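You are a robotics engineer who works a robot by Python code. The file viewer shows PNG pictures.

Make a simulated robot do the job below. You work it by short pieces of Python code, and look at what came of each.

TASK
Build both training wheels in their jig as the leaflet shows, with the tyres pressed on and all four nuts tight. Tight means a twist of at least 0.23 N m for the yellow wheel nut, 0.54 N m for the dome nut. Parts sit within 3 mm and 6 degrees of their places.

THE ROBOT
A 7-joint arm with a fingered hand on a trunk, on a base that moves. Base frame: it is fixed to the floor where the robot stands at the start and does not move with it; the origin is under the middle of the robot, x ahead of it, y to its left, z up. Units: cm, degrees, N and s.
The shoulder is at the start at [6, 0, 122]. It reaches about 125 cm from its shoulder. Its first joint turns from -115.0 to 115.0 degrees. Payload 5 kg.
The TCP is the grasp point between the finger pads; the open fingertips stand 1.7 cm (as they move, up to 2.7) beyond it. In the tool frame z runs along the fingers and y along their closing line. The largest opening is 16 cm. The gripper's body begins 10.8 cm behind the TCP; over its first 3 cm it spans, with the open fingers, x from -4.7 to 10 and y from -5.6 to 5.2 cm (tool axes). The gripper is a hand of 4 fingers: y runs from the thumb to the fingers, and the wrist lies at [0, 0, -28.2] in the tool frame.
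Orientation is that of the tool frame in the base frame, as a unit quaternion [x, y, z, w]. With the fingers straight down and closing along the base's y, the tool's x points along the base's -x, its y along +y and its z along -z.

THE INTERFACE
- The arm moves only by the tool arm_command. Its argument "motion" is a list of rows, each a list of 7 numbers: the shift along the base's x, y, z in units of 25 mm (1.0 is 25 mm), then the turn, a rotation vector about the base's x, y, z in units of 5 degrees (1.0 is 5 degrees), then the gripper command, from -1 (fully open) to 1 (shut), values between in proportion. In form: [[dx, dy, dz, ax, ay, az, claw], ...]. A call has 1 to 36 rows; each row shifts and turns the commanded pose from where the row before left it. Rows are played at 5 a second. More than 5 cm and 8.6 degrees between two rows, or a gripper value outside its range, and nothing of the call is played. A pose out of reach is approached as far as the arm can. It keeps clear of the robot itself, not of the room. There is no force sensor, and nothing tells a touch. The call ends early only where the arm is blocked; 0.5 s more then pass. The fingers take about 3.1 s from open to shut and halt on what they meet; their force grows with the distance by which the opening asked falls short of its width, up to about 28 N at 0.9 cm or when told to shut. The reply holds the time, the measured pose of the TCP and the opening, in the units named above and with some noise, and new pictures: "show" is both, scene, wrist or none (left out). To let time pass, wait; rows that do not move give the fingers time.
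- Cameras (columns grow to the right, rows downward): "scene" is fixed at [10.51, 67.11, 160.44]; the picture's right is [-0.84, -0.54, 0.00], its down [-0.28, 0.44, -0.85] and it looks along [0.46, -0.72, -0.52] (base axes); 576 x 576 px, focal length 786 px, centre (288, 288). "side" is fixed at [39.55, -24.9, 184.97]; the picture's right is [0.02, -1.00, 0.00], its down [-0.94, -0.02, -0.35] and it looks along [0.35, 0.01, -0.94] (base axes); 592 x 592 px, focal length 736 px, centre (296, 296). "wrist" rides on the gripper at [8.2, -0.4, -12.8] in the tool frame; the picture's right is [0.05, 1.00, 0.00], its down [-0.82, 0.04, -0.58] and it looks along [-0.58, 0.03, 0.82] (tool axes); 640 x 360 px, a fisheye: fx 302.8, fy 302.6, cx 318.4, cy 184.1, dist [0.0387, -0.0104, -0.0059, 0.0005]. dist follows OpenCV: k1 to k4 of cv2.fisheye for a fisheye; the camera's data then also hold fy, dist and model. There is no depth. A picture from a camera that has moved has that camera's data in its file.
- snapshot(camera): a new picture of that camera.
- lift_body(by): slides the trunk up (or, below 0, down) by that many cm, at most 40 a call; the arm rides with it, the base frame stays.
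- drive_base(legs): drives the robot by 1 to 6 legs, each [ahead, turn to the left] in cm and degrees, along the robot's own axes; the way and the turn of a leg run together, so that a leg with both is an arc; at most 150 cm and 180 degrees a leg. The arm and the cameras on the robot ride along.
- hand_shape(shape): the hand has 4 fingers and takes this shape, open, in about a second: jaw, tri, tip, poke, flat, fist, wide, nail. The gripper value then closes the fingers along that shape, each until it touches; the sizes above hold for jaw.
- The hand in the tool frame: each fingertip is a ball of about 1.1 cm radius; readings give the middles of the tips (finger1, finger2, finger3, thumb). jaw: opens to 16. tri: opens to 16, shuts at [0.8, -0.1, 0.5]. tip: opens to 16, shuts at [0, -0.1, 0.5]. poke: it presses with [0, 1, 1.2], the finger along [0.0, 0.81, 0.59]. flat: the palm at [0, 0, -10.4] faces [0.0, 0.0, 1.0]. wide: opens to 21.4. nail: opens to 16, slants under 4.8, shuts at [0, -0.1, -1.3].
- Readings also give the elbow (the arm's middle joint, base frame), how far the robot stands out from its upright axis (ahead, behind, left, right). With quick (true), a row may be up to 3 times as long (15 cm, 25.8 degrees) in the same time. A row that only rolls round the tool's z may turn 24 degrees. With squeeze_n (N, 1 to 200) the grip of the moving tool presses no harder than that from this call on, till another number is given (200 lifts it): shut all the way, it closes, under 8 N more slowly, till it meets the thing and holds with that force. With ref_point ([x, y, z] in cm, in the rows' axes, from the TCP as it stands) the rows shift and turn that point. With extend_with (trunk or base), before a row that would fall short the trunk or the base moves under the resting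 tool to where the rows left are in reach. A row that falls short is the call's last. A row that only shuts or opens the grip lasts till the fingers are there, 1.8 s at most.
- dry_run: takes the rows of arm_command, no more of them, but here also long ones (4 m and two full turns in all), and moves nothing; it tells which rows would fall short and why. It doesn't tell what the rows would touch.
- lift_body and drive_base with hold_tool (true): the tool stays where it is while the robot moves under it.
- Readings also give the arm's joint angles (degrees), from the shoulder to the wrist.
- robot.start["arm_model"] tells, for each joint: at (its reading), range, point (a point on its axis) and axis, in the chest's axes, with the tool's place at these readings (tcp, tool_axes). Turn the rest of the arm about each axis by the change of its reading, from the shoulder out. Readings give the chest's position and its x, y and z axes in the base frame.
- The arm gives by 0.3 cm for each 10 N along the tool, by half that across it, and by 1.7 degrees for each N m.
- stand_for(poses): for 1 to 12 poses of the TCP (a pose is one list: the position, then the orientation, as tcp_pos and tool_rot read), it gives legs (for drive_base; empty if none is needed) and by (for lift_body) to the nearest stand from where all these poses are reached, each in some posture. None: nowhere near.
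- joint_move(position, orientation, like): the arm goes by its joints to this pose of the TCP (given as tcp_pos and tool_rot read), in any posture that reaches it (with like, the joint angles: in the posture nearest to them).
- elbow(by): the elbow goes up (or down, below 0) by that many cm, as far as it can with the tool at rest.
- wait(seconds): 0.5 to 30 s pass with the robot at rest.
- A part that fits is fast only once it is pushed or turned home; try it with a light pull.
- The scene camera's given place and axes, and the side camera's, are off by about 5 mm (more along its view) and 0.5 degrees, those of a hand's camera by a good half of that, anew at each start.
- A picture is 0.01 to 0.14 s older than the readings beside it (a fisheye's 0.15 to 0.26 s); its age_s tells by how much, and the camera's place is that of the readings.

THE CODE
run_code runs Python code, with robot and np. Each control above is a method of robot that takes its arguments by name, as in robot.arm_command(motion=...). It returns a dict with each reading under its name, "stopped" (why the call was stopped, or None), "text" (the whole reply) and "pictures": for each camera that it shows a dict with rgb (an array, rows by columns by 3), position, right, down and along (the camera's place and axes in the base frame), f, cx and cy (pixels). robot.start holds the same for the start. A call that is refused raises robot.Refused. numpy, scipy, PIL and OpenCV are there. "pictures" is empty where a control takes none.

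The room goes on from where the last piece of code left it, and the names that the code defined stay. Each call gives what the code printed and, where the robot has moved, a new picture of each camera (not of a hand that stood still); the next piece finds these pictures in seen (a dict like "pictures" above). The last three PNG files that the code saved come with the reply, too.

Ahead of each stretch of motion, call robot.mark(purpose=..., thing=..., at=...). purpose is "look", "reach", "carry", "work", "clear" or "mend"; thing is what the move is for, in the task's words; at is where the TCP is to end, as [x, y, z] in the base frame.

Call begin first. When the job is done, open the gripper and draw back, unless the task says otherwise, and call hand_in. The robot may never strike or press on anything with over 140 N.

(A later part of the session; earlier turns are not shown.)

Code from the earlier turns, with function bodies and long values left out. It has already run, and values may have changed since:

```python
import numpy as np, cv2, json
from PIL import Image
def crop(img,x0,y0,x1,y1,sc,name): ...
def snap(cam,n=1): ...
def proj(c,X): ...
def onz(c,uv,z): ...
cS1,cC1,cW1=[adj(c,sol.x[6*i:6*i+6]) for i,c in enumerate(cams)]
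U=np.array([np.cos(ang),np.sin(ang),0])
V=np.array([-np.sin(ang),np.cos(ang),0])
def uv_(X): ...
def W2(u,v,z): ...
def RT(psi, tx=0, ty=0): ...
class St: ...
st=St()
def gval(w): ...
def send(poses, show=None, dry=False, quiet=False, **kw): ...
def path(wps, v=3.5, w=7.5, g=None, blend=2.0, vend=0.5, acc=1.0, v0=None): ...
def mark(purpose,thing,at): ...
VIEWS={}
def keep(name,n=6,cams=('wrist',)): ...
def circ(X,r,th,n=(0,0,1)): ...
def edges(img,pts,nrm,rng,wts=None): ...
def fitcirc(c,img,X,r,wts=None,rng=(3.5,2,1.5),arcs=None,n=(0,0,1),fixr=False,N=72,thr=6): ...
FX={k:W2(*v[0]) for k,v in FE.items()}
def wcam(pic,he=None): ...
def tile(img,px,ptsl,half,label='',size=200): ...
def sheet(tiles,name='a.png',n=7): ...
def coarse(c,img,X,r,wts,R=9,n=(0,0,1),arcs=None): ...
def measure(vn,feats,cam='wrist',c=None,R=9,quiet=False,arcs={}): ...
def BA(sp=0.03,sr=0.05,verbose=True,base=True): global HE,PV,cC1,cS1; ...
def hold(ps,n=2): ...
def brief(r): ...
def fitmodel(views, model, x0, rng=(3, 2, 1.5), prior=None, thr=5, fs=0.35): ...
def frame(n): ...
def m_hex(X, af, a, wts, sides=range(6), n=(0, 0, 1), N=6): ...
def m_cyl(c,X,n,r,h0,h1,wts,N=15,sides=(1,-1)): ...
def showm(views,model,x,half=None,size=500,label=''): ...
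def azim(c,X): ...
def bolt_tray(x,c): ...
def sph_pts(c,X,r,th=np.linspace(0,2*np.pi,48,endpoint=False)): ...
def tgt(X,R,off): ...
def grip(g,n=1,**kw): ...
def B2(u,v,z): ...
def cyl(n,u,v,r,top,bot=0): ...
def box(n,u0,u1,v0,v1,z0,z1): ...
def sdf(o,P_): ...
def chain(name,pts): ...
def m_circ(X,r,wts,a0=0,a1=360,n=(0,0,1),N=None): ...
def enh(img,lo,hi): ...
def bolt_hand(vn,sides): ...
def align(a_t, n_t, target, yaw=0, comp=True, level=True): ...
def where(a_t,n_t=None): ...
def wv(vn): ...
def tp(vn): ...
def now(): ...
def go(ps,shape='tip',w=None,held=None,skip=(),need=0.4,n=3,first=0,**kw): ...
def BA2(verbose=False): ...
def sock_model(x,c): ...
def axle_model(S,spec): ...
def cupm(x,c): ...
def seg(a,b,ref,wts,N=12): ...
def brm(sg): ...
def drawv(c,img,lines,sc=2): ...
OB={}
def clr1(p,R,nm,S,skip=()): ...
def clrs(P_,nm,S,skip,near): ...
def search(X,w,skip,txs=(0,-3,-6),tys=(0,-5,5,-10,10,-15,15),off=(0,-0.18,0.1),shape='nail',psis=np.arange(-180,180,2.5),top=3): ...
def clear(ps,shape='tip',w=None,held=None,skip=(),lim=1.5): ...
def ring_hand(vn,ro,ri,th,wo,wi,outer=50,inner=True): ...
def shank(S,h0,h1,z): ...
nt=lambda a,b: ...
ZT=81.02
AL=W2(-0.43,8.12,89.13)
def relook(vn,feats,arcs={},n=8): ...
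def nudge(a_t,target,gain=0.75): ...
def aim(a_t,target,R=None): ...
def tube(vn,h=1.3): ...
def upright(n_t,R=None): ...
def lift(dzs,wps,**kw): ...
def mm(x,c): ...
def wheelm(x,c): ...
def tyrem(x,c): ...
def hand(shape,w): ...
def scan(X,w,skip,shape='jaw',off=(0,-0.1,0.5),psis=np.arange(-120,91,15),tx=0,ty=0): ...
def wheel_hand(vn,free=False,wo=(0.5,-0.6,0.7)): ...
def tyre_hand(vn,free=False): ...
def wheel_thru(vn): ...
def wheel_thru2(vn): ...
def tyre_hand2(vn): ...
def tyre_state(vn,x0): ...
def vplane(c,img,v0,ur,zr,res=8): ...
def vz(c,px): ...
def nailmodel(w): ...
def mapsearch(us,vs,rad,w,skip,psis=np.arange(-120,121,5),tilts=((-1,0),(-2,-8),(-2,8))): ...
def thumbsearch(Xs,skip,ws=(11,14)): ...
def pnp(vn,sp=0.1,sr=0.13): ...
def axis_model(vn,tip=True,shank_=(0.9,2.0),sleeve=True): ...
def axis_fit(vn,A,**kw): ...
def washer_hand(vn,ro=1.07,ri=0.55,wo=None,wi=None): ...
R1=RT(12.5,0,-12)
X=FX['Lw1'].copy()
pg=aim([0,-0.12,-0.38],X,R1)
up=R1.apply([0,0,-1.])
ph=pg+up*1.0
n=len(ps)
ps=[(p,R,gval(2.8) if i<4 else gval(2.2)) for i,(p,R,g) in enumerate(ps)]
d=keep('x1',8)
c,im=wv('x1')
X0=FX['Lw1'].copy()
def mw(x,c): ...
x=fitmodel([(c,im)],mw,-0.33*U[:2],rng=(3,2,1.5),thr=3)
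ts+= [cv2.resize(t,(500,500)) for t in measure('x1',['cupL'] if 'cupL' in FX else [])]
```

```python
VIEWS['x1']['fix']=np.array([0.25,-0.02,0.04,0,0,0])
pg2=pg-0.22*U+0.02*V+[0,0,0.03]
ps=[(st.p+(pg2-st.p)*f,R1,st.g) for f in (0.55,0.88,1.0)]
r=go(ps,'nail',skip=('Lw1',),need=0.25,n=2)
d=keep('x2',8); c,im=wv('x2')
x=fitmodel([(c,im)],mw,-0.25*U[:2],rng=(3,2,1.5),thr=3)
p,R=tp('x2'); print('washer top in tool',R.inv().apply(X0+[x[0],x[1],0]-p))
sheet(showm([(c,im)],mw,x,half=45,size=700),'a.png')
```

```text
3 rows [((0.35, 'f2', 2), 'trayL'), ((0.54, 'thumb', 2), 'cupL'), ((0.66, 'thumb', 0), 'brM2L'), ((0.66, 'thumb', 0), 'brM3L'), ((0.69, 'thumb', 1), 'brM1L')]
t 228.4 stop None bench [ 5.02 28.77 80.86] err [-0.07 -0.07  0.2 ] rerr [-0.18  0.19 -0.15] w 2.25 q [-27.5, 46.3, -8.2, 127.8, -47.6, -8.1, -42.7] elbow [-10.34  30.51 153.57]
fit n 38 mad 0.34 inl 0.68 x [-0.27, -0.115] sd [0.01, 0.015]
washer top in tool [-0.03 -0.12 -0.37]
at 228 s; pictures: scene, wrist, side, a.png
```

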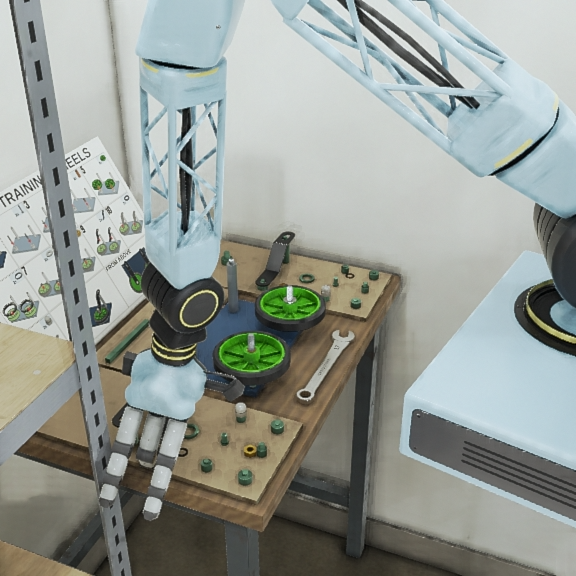

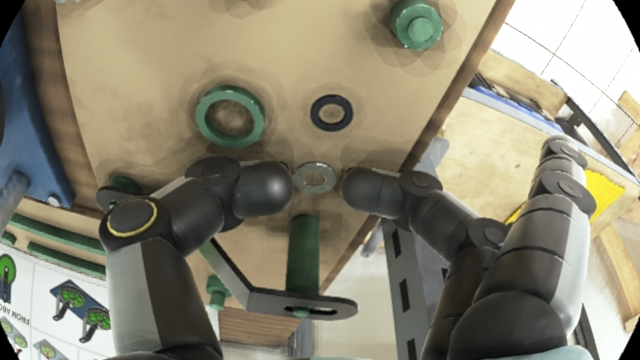

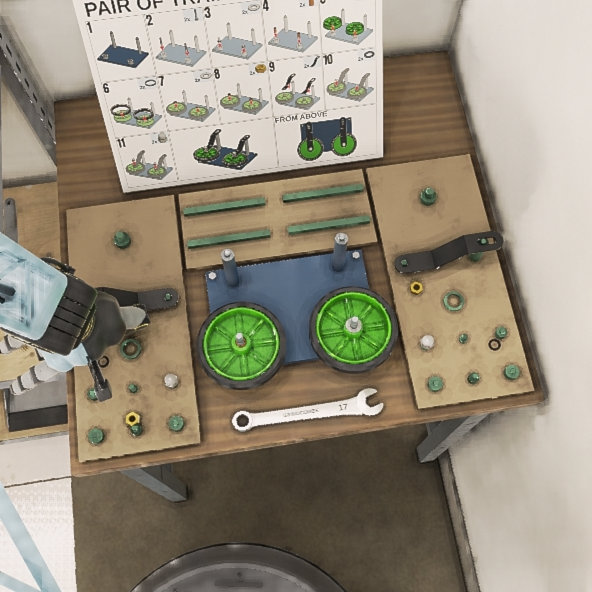

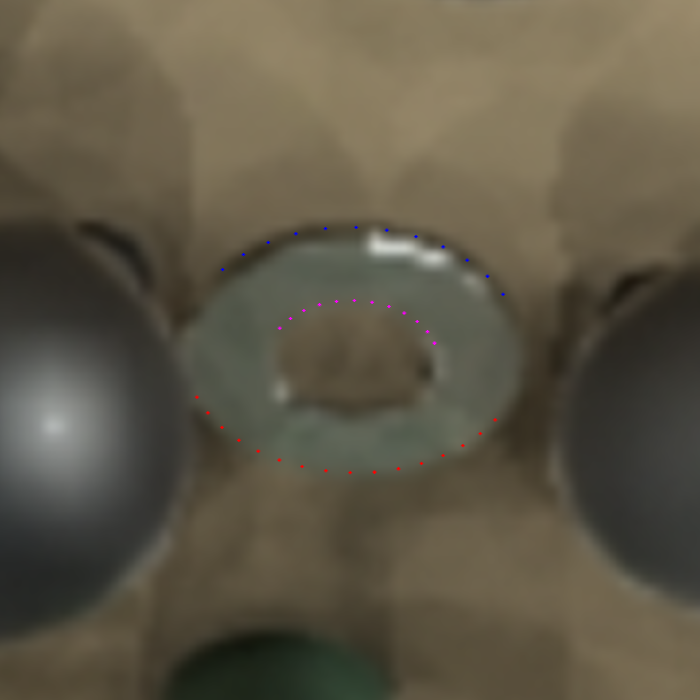

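```python
r=grip(1.0,2,squeeze_n=5)
keep('x3',4)
mark('carry','washer',AL+[0,0,-2.3])
p0=st.p
ps=[(p0+up*dz,R1,1.0) for dz in (0.6,1.4,2.2)]
r=send(hold(ps,2),show='wrist')
d=keep('x4',8)
sheet([tile(VIEWS[v]['wrist']['rgb'],np.array([316,180]),[],40,v,size=600) for v in ('x3','x4')],'a.png')
```

```text
t 229.3 stop None bench [ 5.02 28.82 80.85] err [-0.08 -0.02  0.19] rerr [-0.18  0.2  -0.13] w 1.55 q [-27.5, 46.3, -8.2, 127.8, -47.6, -8.1, -42.7] elbow [-10.43  30.19 153.63]
t 230.6 stop None bench [ 4.7  28.62 82.83] err [ 0.07 -0.09  0.02] rerr [-0.16  0.18 -0.15] w 1.36 q [-25.9, 43.5, -6.6, 129.2, -48.6, -6.4, -42.6] elbow [-11.51  28.72 155.09]
at 231 s; pictures: scene, wrist, side, a.png
```

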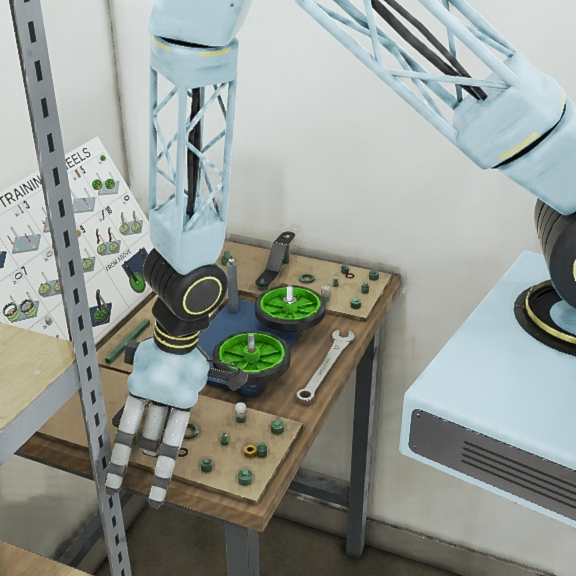

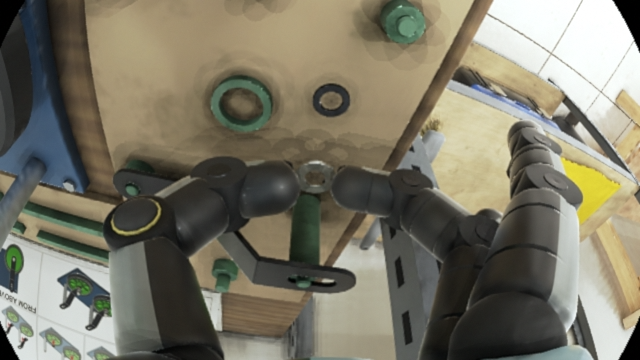

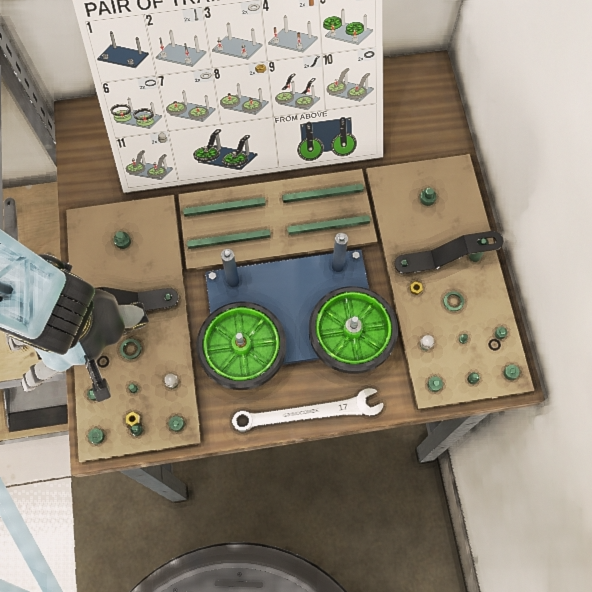

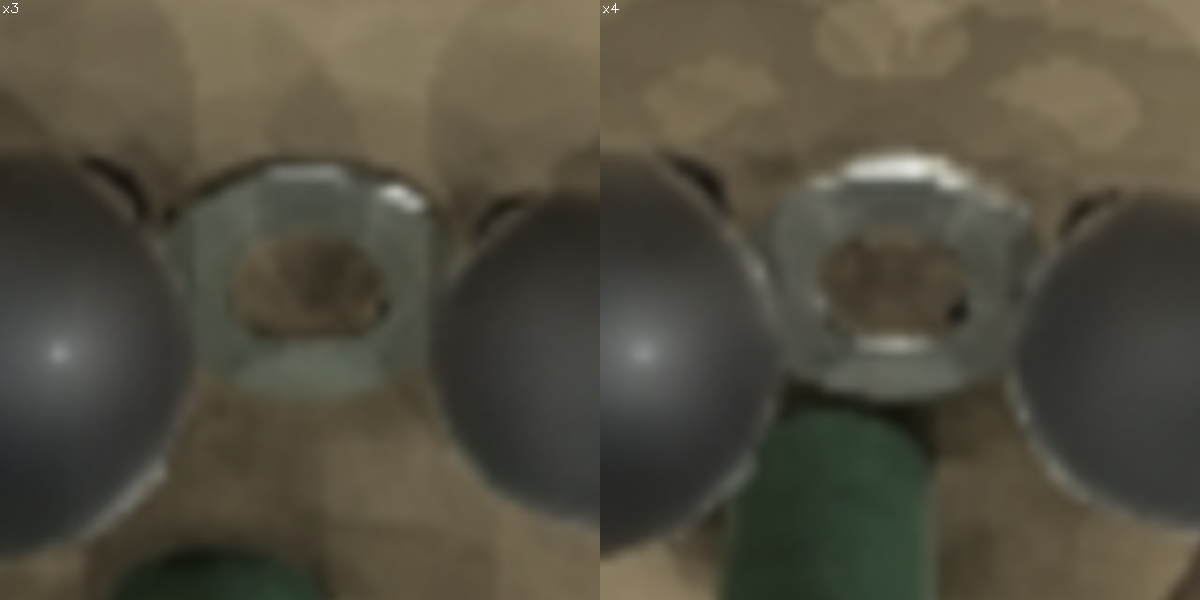

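```python
OB.pop('Lw1',None)
for vn in ('x3','x4'):
    p,R=tp(vn); print(R.inv().apply([0,0,1.]))
ts=[]
for vn in ('x3','x4'):
    m=washer_hand(vn); xw2=fitmodel([wv(vn)],m,[-0.03,-0.1,-0.37,-8],prior=[.2,.2,.04,20],rng=(2.5,1.5,1.2),thr=3)
    ts+=showm([wv(vn)],m,xw2,half=28,size=560)
sheet(ts,'a.png')
```

```text
[-0.2  -0.   -0.98]
[-0.2  -0.   -0.98]
fit n 37 mad 0.24 inl 0.78 x [-0.045, 0.041, -0.365, -13.901] sd [0.037, 0.018, 0.053, 0.626]
fit n 35 mad 0.19 inl 0.94 x [-0.001, -0.086, -0.366, -10.394] sd [0.036, 0.01, 0.053, 0.642]
at 231 s; pictures: a.png
```

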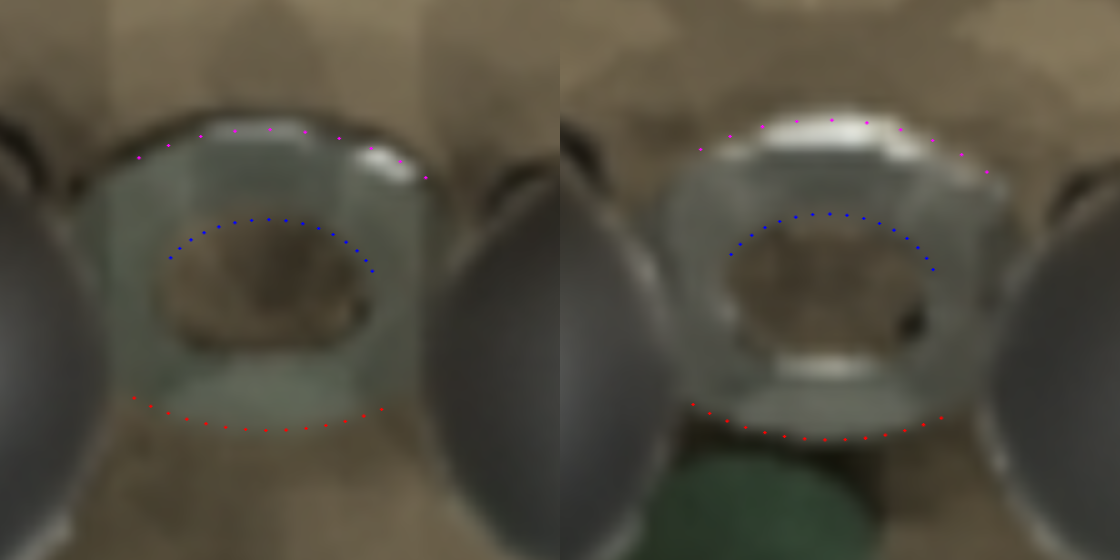

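```python
Xs=AL*[1,1,0]+[0,0,86.9]
scan(Xs,1.4,('axleL','hubL'),shape='nail',off=xw2[:3],psis=np.arange(-60,91,15),ty=-10)
scan(Xs,2.8,('axleL','hubL'),shape='nail',off=xw2[:3],psis=np.arange(-60,91,15),ty=-10)
for n in ('pegAL','pegBL','pegCL','pegDL','spegL','domeL','Lnut','cupL','pegAR','pegBR','pegCR','pegDR','spegR','domeR','Rnut'): o=OB[n]; print(n,o[1],o[2:])
for nm_,a0 in (('Rnut',-7),('Lnut',-10)):
    X=FX[nm_].copy(); X[2]=ZT+1.2
    psis=np.array([a0+60*k for k in range(-3,4)])
    for shape in ('jaw','tip'):
        for w in (2.7,1.6):
            print(nm_,shape,w,end=' '); scan(X,w,(nm_,),shape=shape,off=(0,-0.1,0.5),psis=psis)
```

```text
-60:0.3(postL) -45:0.5(asmL) -30:0.5(asmL) -15:0.5(asmL) 0:0.5(asmL) 15:0.5(asmL) 30:0.5(asmL) 45:0.5(asmL) 60:0.5(asmL) 75:0.5(asmL) 90:0.5(asmL)
-60:0.5(asmL) -45:0.5(asmL) -30:0.5(asmL) -15:0.5(asmL) 0:0.5(asmL) 15:0.5(asmL) 30:0.5(asmL) 45:0.5(asmL) 60:0.5(asmL) 75:0.5(asmL) 90:0.5(asmL)
pegAL [-9.5  18.62 82.5 ] (1.1, np.float64(0.0))
pegBL [-9.5  24.23 82.8 ] (0.8, np.float64(0.0))
pegCL [-9.5  29.77 82.5 ] (1.1, np.float64(0.0))
pegDL [-3.5  29.77 82.5 ] (0.85, np.float64(0.0))
spegL [-3.46 24.23 82.4 ] (0.6, np.float64(0.0))
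domeL [-3.5  18.68 84.1 ] (1.0, np.float64(0.0))
Lnut [-7.84 24.7  81.87] (0.98, np.float64(0.0))
cupL [ 2.53 24.25 81.42] (1.54, np.float64(0.0))
pegAR [ -9.5  -18.38  82.5 ] (1.1, np.float64(0.0))
pegBR [ -9.5  -23.98  82.8 ] (0.8, np.float64(0.0))
pegCR [ -9.5  -29.52  82.5 ] (1.1, np.float64(0.0))
pegDR [ -3.5  -29.52  82.5 ] (0.85, np.float64(0.0))
spegR [ -3.46 -23.98  82.4 ] (0.6, np.float64(0.0))
domeR [ -3.5  -18.43  84.1 ] (1.0, np.float64(0.0))
Rnut [  2.61 -20.09  81.87] (0.98, np.float64(0.0))
Rnut jaw 2.7 -187:-0.4(cupR) -127:-0.4(cupR) -67:-0.0(brM0R) -7:-0.4(asmR) 53:-0.4(asmR) 113:-0.6(domeR) 173:-0.4(cupR)
Rnut jaw 1.6 -187:-0.3(cupR) -127:-0.4(cupR) -67:0.2(brM0R) -7:-0.3(cupR) 53:-0.3(asmR) 113:-0.4(cupR) 173:-0.3(cupR)
Rnut tip 2.7 -187:-0.6(wall) -127:-2.1(brPostR) -67:0.7(scFR) -7:-2.5(asmR) 53:-2.5(asmR) 113:0.1(pegBR) 173:-0.6(wall)
Rnut tip 1.6 -187:-0.6(wall) -127:-2.1(brPostR) -67:0.7(scFR) -7:-2.5(asmR) 53:-2.5(asmR) 113:0.1(pegBR) 173:-0.6(wall)
Lnut jaw 2.7 -190:0.3(pegBL) -130:-0.6(spegL) -70:-1.2(pegBL) -10:-0.3(pegCL) 50:-0.4(pegCL) 110:-1.1(pegBL) 170:0.3(pegBL)
Lnut jaw 1.6 -190:-0.1(pegBL) -130:-0.3(pegBL) -70:-1.8(pegBL) -10:-0.0(pegBL) 50:-0.2(pegBL) 110:-1.7(pegBL) 170:-0.1(pegBL)
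Lnut tip 2.7 -190:-0.0(asmL) -130:-1.4(asmL) -70:-1.2(pegBL) -10:0.3(pegBL) 50:0.2(pegBL) 110:-1.1(pegBL) 170:-0.0(asmL)
Lnut tip 1.6 -190:-0.0(asmL) -130:-1.4(asmL) -70:-1.8(pegBL) -10:-0.0(pegBL) 50:-0.2(pegBL) 110:-1.7(pegBL) 170:-0.0(asmL)
at 231 s; pictures: none, as the robot has not moved
```

```python
R2=RT(-20,0,-9.5)
ph=aim(xw2[:3],AL+[0,0,0.55],R2)
ps=path([(st.p+up*7.5,R1),(W2(0.6,16,92.5),RT(-8,0,-10)),(ph+[0,0,2.0],R2),(ph,R2)],v=3.5,w=7,blend=2.0,vend=0.4,v0=0.6)
r=go(ps,'nail',w=1.36,skip=('axleL',),need=0.5)
keep('x5',8)
m,x=axis_fit('x5',AL,tip=False,shank_=(0.6,1.6))
mh=washer_hand('x5'); xw2b=fitmodel([wv('x5')],mh,xw2,prior=[.2,.2,.02,20],rng=(2.5,1.5,1.2),thr=3)
print(where(xw2b[:3],nt(xw2b[3],0)),uv_(AL))
im=VIEWS['x5']['wrist']['rgb']; c=wv('x5')[0]; px=proj(c,AL)
sheet([tile(im,px+[0,2],[proj(c,circ(AL,0.39,np.linspace(0,6.28,24)))],28,'x5',size=500)]+showm([wv('x5')],mh,xw2b,half=28)+showm([wv('x5')],m,x),'a.png',3)
print(robot.start['arm_model'])
```

```text
11 rows [((1.04, 'idle', 0), 'shelf'), ((1.31, 'thumb', 0), 'brM4L'), ((1.38, 'thumb', 0), 'brM3L'), ((1.39, 'thumb', 0), 'brM5L'), ((1.46, 'thumb', 0), 'brM6L')]
t 233.7 stop None bench [-0.4   7.96 89.27] err [-0.   -0.18 -0.03] rerr [ 0.02  0.08 -0.09] w 1.3 q [4.2, 33.4, 1.9, 135.2, -44.1, 3.0, -39.3] elbow [-17.81  11.92 161.21]
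fit n 64 mad 0.12 inl 0.88 x [0.584, 0.094, 2.885, -0.024, -0.008] sd [0.017, 0.007, 0.029, 0.013, 0.014]
true-cmd [ 0.02 -0.15  0.02]
fit n 37 mad 0.27 inl 0.84 x [-0.065, -0.063, -0.363, -7.147] sd [0.02, 0.013, 0.027, 0.722]
part at [-0.38  7.93 89.69] lean u,v deg [-2.13  0.77]
[-0.38  7.93 89.69] [-0.43  8.12 89.13]
{'at': [72.9, 26.8, 29.25, 111.3, -17.7, 46.28, -123.89], 'range': [[-112.0, 112.0], [-18.0, 155.0], [-147.0, 147.0], [2.0, 147.0], [-164.0, 164.0], [-115.0, 115.0], [-172.0, 172.0]], 'point': [[6.0, 0.01, -9.99], [6.0, 0.02, 0.01], [7.98, -6.44, 13.38], [15.62, -24.09, 42.87], [26.1, -32.71, 35.66], [44.91, -45.34, 14.01], [44.91, -45.34, 7.01]], 'axis': [[0.0, -0.0001, -1.0], [0.9558, 0.294, 0.0], [0.1325, -0.4309, 0.8926], [0.7057, 0.6734, 0.2203], [0.6003, -0.4031, -0.6907], [0.5579, 0.8299, 0.0005], [0.0007, 0.0001, -1.0]], 'slides': [False, False, False, False, False, False, False], 'tcp': [44.92, -45.34, -14.16], 'tool_axes': [[-1.0, 0.0005, -0.0007], [0.0005, 1.0, 0.0001], [0.0007, 0.0001, -1.0]]}
at 234 s; pictures: scene, wrist, side, a.png
```

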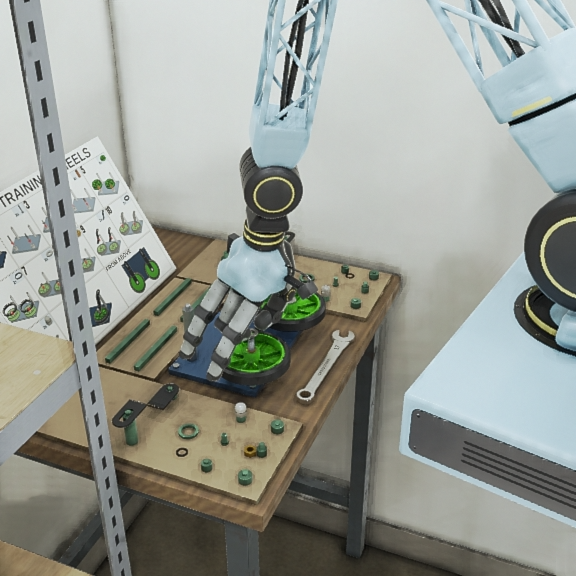

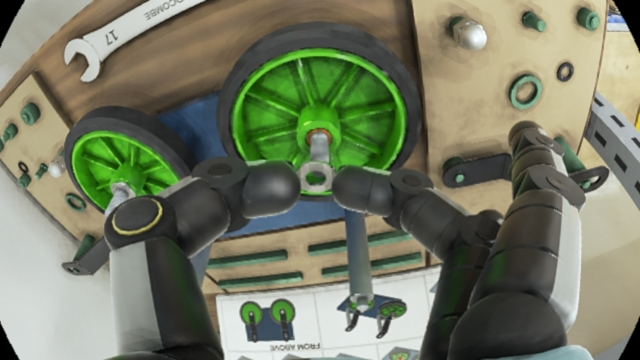

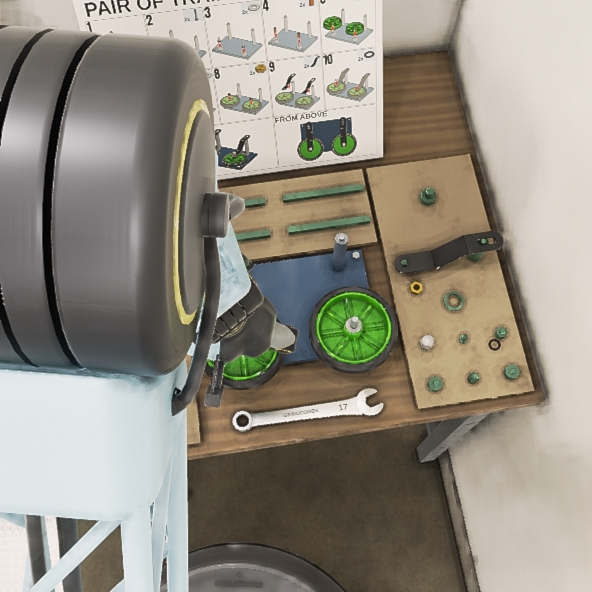

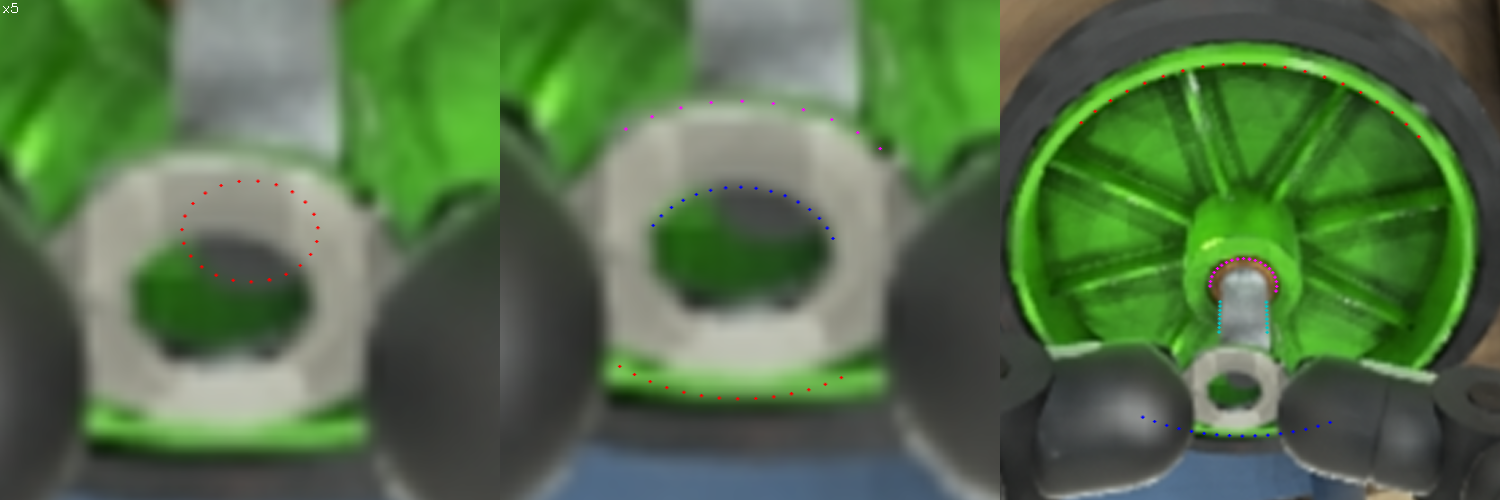

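```python
a=np.array([-0.01,-0.065,-0.365]); s=where(a); print(s)
e=uv_(AL)-s
d=e[0]*U+0.9*e[1]*V+np.array([0,0,e[2]+0.3]); print(d)
r=send(hold([(st.p+d,st.R,st.g)],2),show='wrist')
keep('x6',8)
m,x=axis_fit('x6',AL,tip=False,shank_=(0.6,1.6))
print(where(a))
im=VIEWS['x6']['wrist']['rgb']; c=wv('x6')[0]; px=proj(c,AL)
sheet([tile(im,px+[0,2],[],25,'x6',size=600),tile(im,px+[0,2],[proj(c,circ(AL,0.39,np.linspace(0,6.28,24)))],25,'x6',size=600)],'a.png',2)
```

```text
[-0.43  7.95 89.68]
[-0.02  0.15 -0.25]
t 234.3 stop None bench [-0.44  8.15 89.16] err [-0.05 -0.16  0.12] rerr [ 0.09  0.19 -0.08] w 1.3 q [3.6, 33.6, 1.4, 135.3, -44.1, 2.6, -39.1] elbow [-17.97  11.89 161.43]
fit n 64 mad 0.17 inl 0.95 x [0.476, 0.004, 2.784, -0.023, -0.026] sd [0.018, 0.008, 0.032, 0.015, 0.014]
true-cmd [-0.02 -0.19  0.16]
[-0.48  8.06 89.57]
at 234 s; pictures: scene, wrist, side, a.png
```

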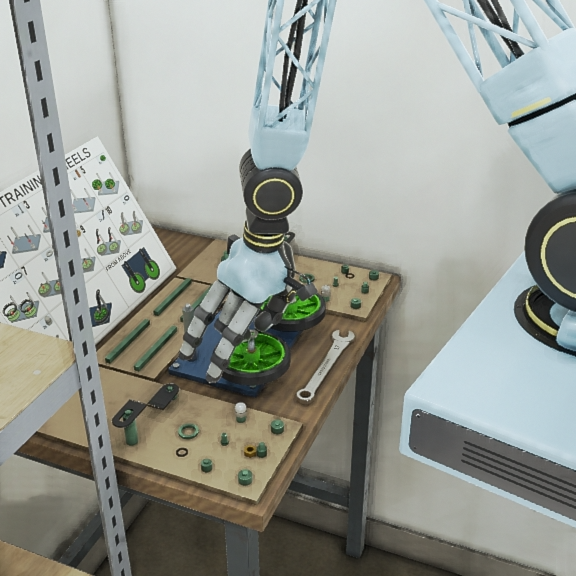

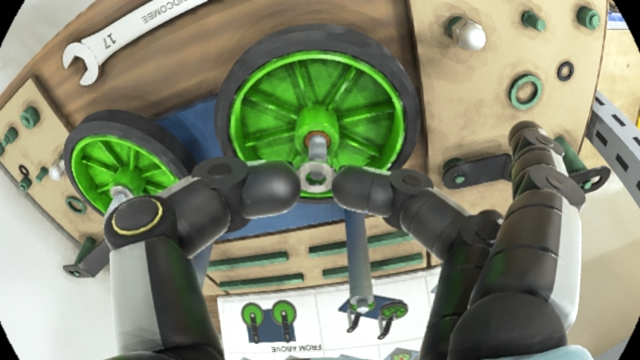

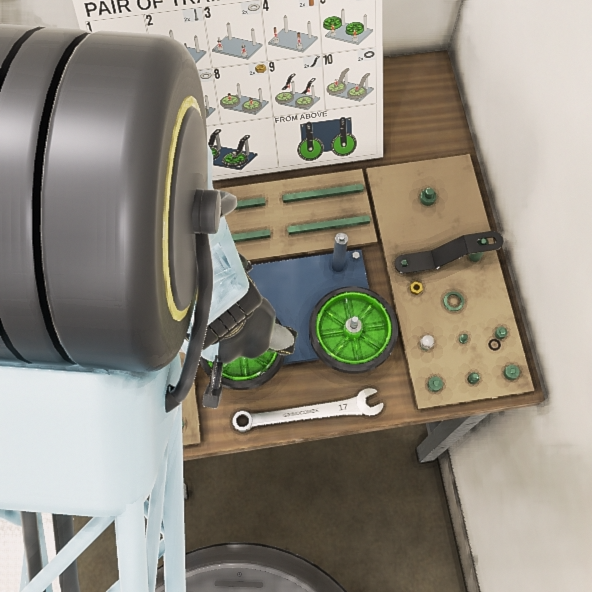

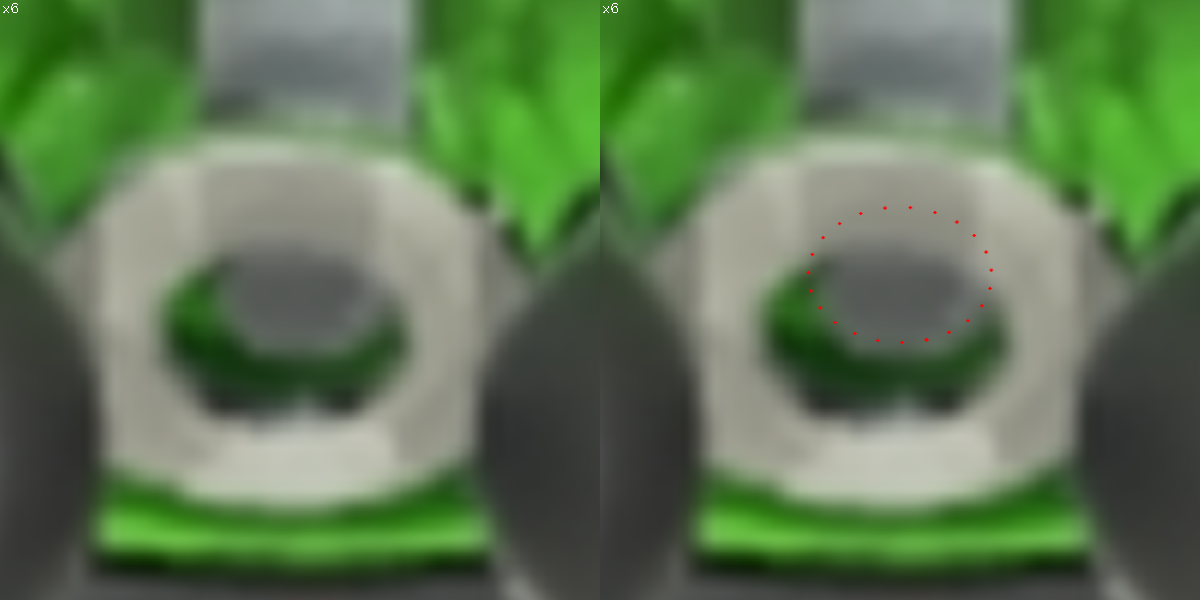

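```python
p0=st.p+0.05*V+0.06*U
r=send(hold([(p0+[0,0,-dz],st.R,st.g) for dz in (0.15,0.35,0.65,1.0)],2),show='wrist')
keep('x7',8)
im=VIEWS['x7']['wrist']['rgb']; c=wv('x7')[0]; px=proj(c,AL)
sheet([tile(im,px+[0,-5],[],35,'x7',size=600)],'a.png',2)
```

```text
t 235.6 stop None bench [-0.49  8.36 88.17] err [-0.19 -0.02  0.12] rerr [ 0.13  0.04 -0.03] w 1.41 q [1.5, 35.0, -0.6, 135.0, -44.0, 1.1, -38.6] elbow [-16.47  12.9  160.55]
at 236 s; pictures: scene, wrist, side, a.png
```

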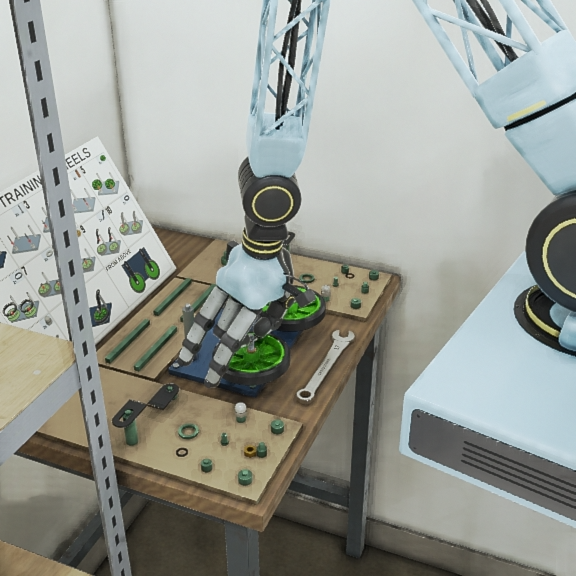

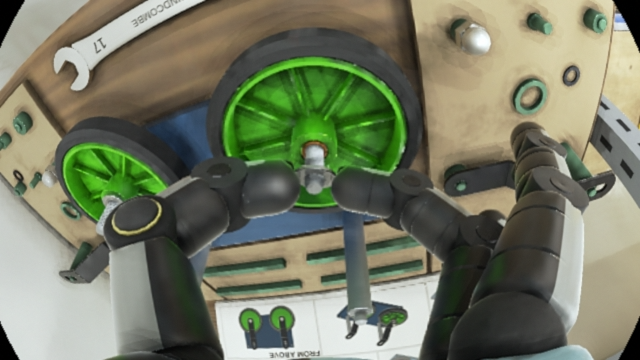

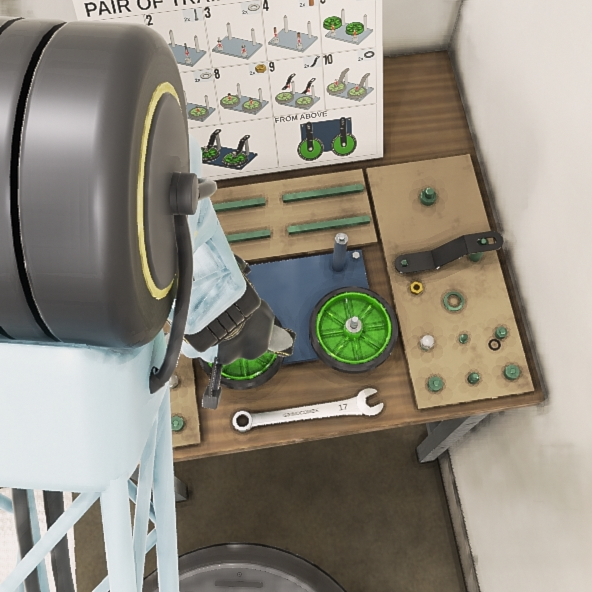

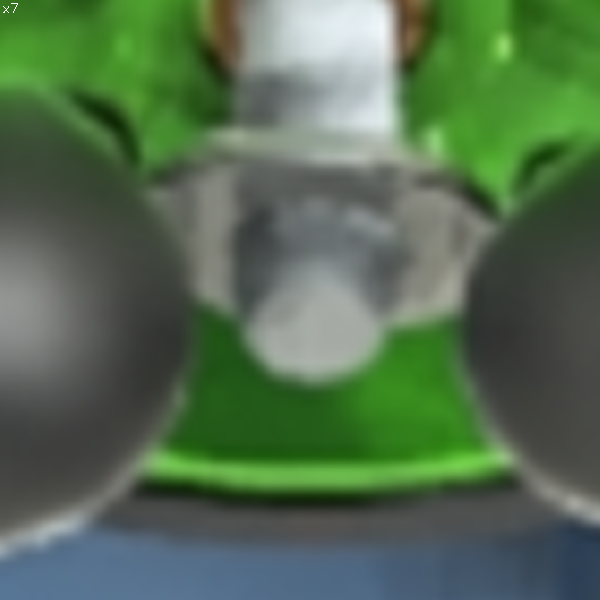

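```python
m,x=axis_fit('x7',AL,tip=False,shank_=(0.5,1.2))
print(where(a))
c,im=wv('x7'); px=proj(c,AL); p,R=tp('x7')
sheet([tile(im,px+[0,-5],[proj(c,circ(AL,0.39,np.linspace(0,6.28,24))),proj(c,circ(p+R.apply(a),1.08,np.linspace(0,6.28,36)))],35,'x7',size=600)],'a.png',2)
```

```text
fit n 64 mad 0.18 inl 0.84 x [0.318, -0.156, 1.818, -0.009, -0.023] sd [0.016, 0.012, 0.024, 0.013, 0.017]
true-cmd [-0.05 -0.1   0.18]
[-0.43  8.21 88.59]
at 236 s; pictures: a.png
```

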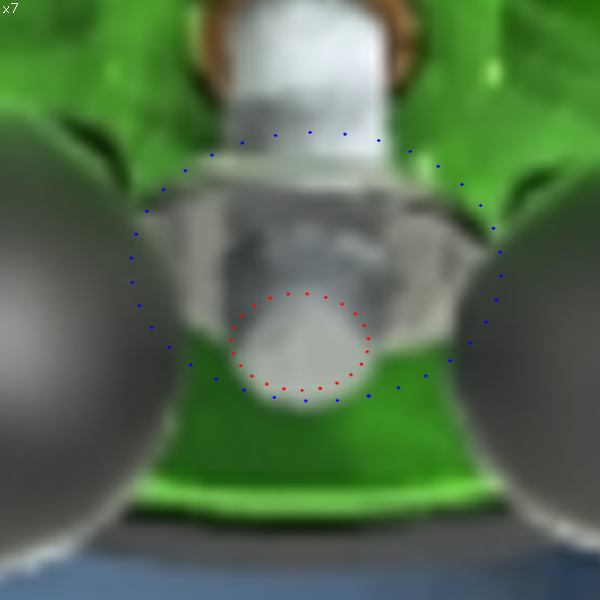

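```python
p0=st.p-0.07*V
r=send([(p0+[0,0,-dz],st.R,st.g) for dz in (0.3,0.75,1.25)],quiet=True)
mark('clear','washer',st.p)
r=grip(gval(2.8),2)
keep('x8',8)
c,im=wv('x8'); px=proj(c,AL)
sheet([tile(im,px+[0,-15],[],40,'x8',size=600)],'a.png',2)
```

```text
t 238.4 stop None bench [-0.31  8.18 86.92] err [ 0.01 -0.1   0.13] rerr [ 0.12  0.14 -0.06] w 2.77 q [-0.3, 36.8, -2.8, 134.6, -43.9, -0.8, -38.5] elbow [-15.16  13.4  159.16]
at 238 s; pictures: scene, wrist, side, a.png
```

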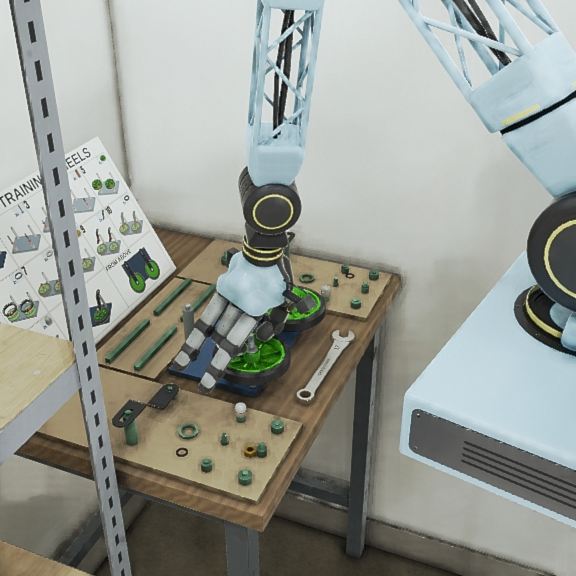

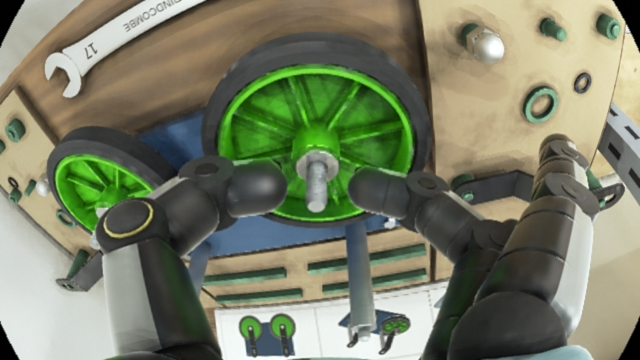

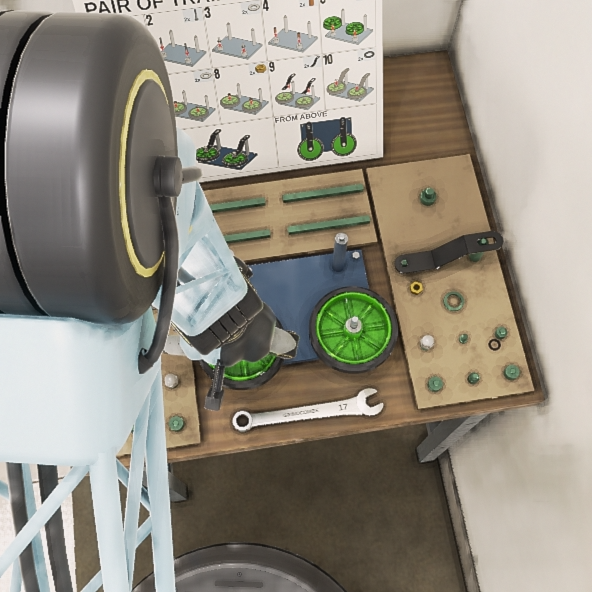

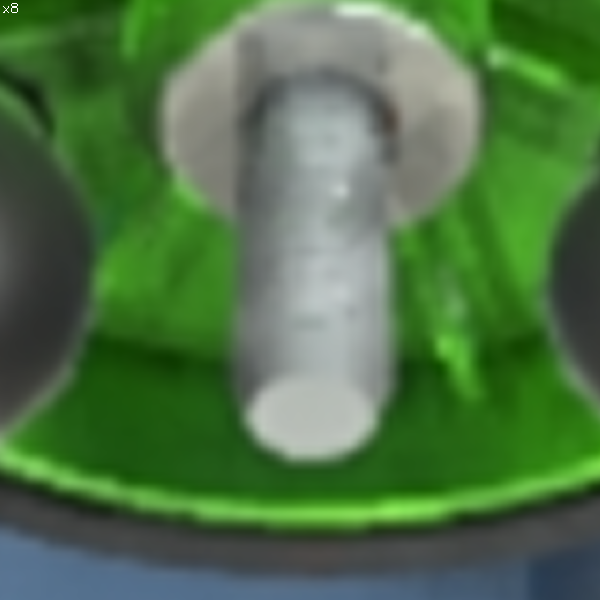

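```python
im=VIEWS['x1']['side']['rgb']
crop(im,100,0,390,195,5,'a.png')
ts=[]
for vn in VIEWS:
    if 'wrist' not in VIEWS[vn]: continue
    c,img=wv(vn)
    for f in ('Rnut','Lnut'):
        px=proj(c,FX[f]); D=np.linalg.norm(FX[f]-c['pos'])
        if 15<px[0]<625 and 15<px[1]<345 and D<24 and (FX[f]-c['pos'])@c['R'][:,2]>0:
            q=img[int(px[1])-5:int(px[1])+6,int(px[0])-5:int(px[0])+6].reshape(-1,3).astype(float)
            if np.mean((q[:,0]-q[:,2])>70)>0.2: ts.append((D,tile(img,px,[],2.0*303/D,'%s %s %.0f'%(vn,f,D),size=220)))
ts.sort(key=lambda a:a[0]); print(len(ts))
sheet([t[1] for t in ts[:21]],'b.png',7)
```

```text
3
at 238 s; pictures: a.png, b.png
```

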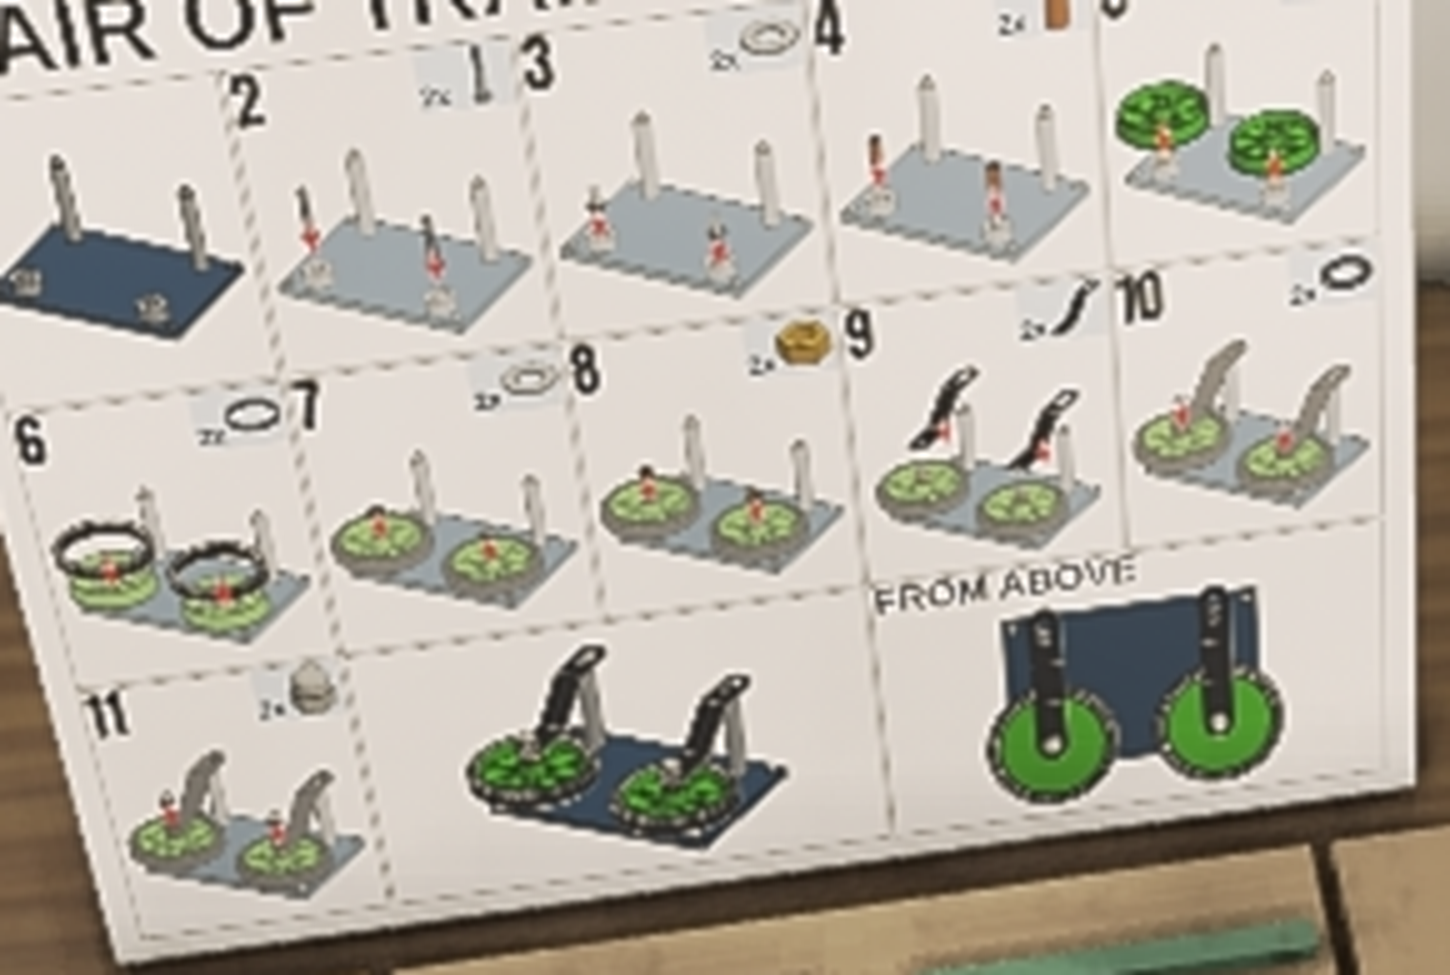

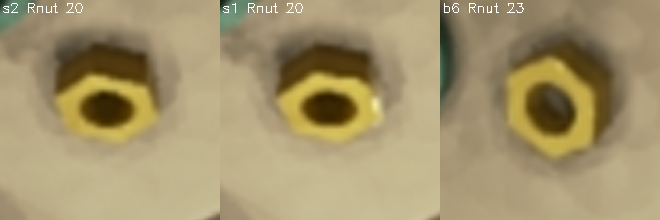

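```python
YW=(0.6,0.6,-1.0)
def hexm(X0,af=1.7):
    def m(x,c):
        C=X0+x[0]*U+x[1]*V+[0,0,x[3]]
        return [m_hex(C,af+x[4],x[2],(1,1,-1.5),N=5)]
    return m
vs=[wv(v) for v in ('s1','s2','b6')]
m=hexm(FX['Rnut']); xr=fitmodel(vs,m,[0,0,-7,0,0],prior=[.3,.3,20,.1,.1],rng=(2,1.5,1))
ts=showm(vs,m,xr,size=300)
c=cS1; img=VIEWS['x1']['side']['rgb']
ts+=showm([(c,img)],m,xr,size=300,half=14)
print(uv_(FX['Rnut']))
m2=hexm(FX['Lnut']); 
ts+=showm([(c,img)],m2,[0,0,-10,0,0],size=300,half=14)
for vn in VIEWS:
    if 'wrist' not in VIEWS[vn]: continue
    cc,im_=wv(vn); px=proj(cc,FX['Lnut']); D=np.linalg.norm(FX['Lnut']-cc['pos'])
    if 10<px[0]<630 and 10<px[1]<350 and D<34 and (FX['Lnut']-cc['pos'])@cc['R'][:,2]>0:
        q=im_[int(px[1])-5:int(px[1])+6,int(px[0])-5:int(px[0])+6].reshape(-1,3).astype(float)
        if np.mean((q[:,0]-q[:,2])>70)>0.2: ts.append(tile(im_,px,[proj(cc,m2([0,0,-10,0,0],cc)[0][0])],2.2*303/D,'%s %.0f'%(vn,D),size=300))
sheet(ts[:15],'a.png',5)
```

```text
numpy/_core/fromnumeric.py:3860: RuntimeWarning: Mean of empty slice.
  return _methods._mean(a, axis=axis, dtype=dtype,
numpy/_core/_methods.py:144: RuntimeWarning: invalid value encountered in scalar divide
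  ret = ret.dtype.type(ret / rcount)
fit n 0 mad nan inl nan x [0.0, 0.0, -7.0, 0.0, 0.0] sd [0.4, 0.4, 26.667, 0.133, 0.133]
[  2.62 -20.09  81.87]
at 238 s; pictures: a.png
```

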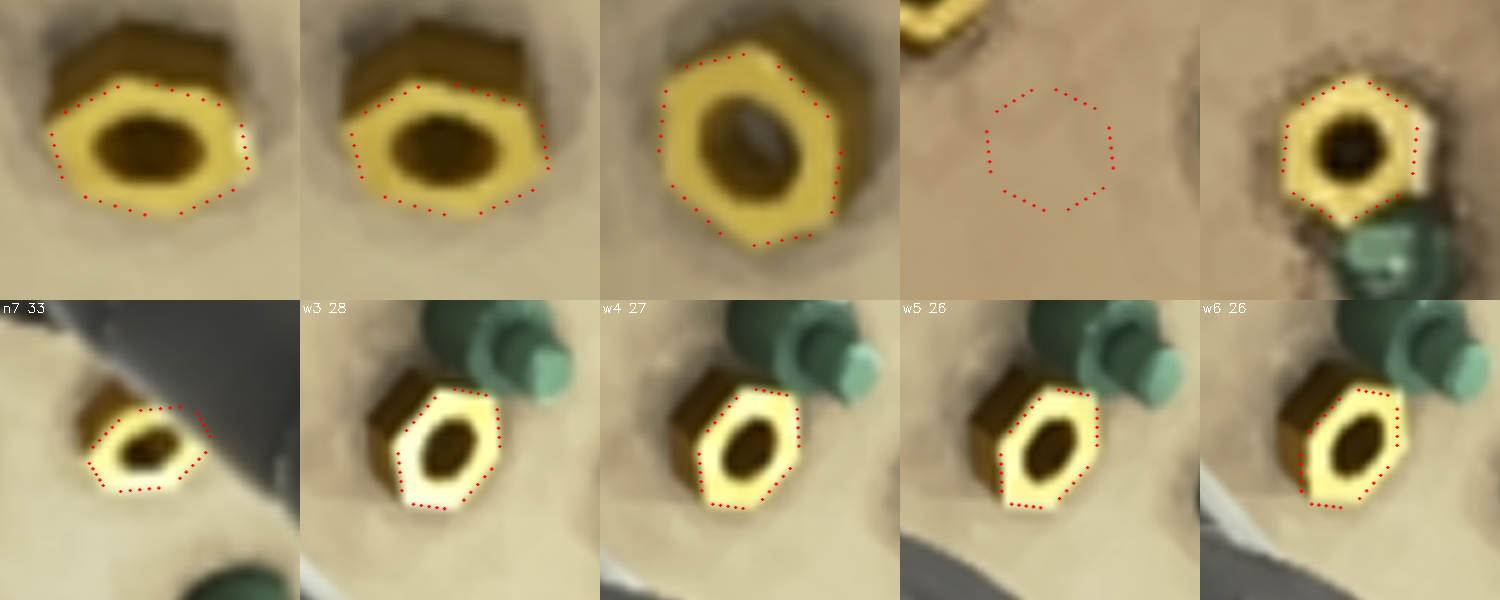

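```python
print(list(VIEWS)[-45:])
ts=[]
for vn in list(VIEWS)[-45:]:
    if 'wrist' not in VIEWS[vn]: continue
    cc,im_=wv(vn); X=FX['Rnut']+1.0*U+1.0*V; px=proj(cc,X); D=np.linalg.norm(X-cc['pos'])
    if 10<px[0]<630 and 10<px[1]<350 and D<30 and (X-cc['pos'])@cc['R'][:,2]>0:
        ts.append(tile(im_,px,[proj(cc,m([0,0,-7,0,0],cc)[0][0])],4.5*303/D,'%s t%.0f'%(vn,VIEWS[vn]['r']['t']),size=220))
sheet(ts[-21:],'a.png',7)
c=cS1; img=VIEWS['x1']['side']['rgb']
print(uv_(onz(c,np.array([416.5,287.]),81.87)))
```

```text
['w3', 'w4', 'w5', 'w6', 'w7', 'w8', 'w9', 'w10', 'w11', 't1', 't2', 't3', 't4', 't5', 't6', 't7', 't8', 't9', 'u1', 'u2', 'u3', 'u4', 'u5', 'u6', 'u7', 'v1', 'v2', 'v3', 'v4', 'v5', 'v6', 'v7', 'v8', 'v9', 'v10', 'v11', 'v12', 'x1', 'x2', 'x3', 'x4', 'x5', 'x6', 'x7', 'x8']
[  5.48 -18.84  81.87]
at 238 s; pictures: a.png
```

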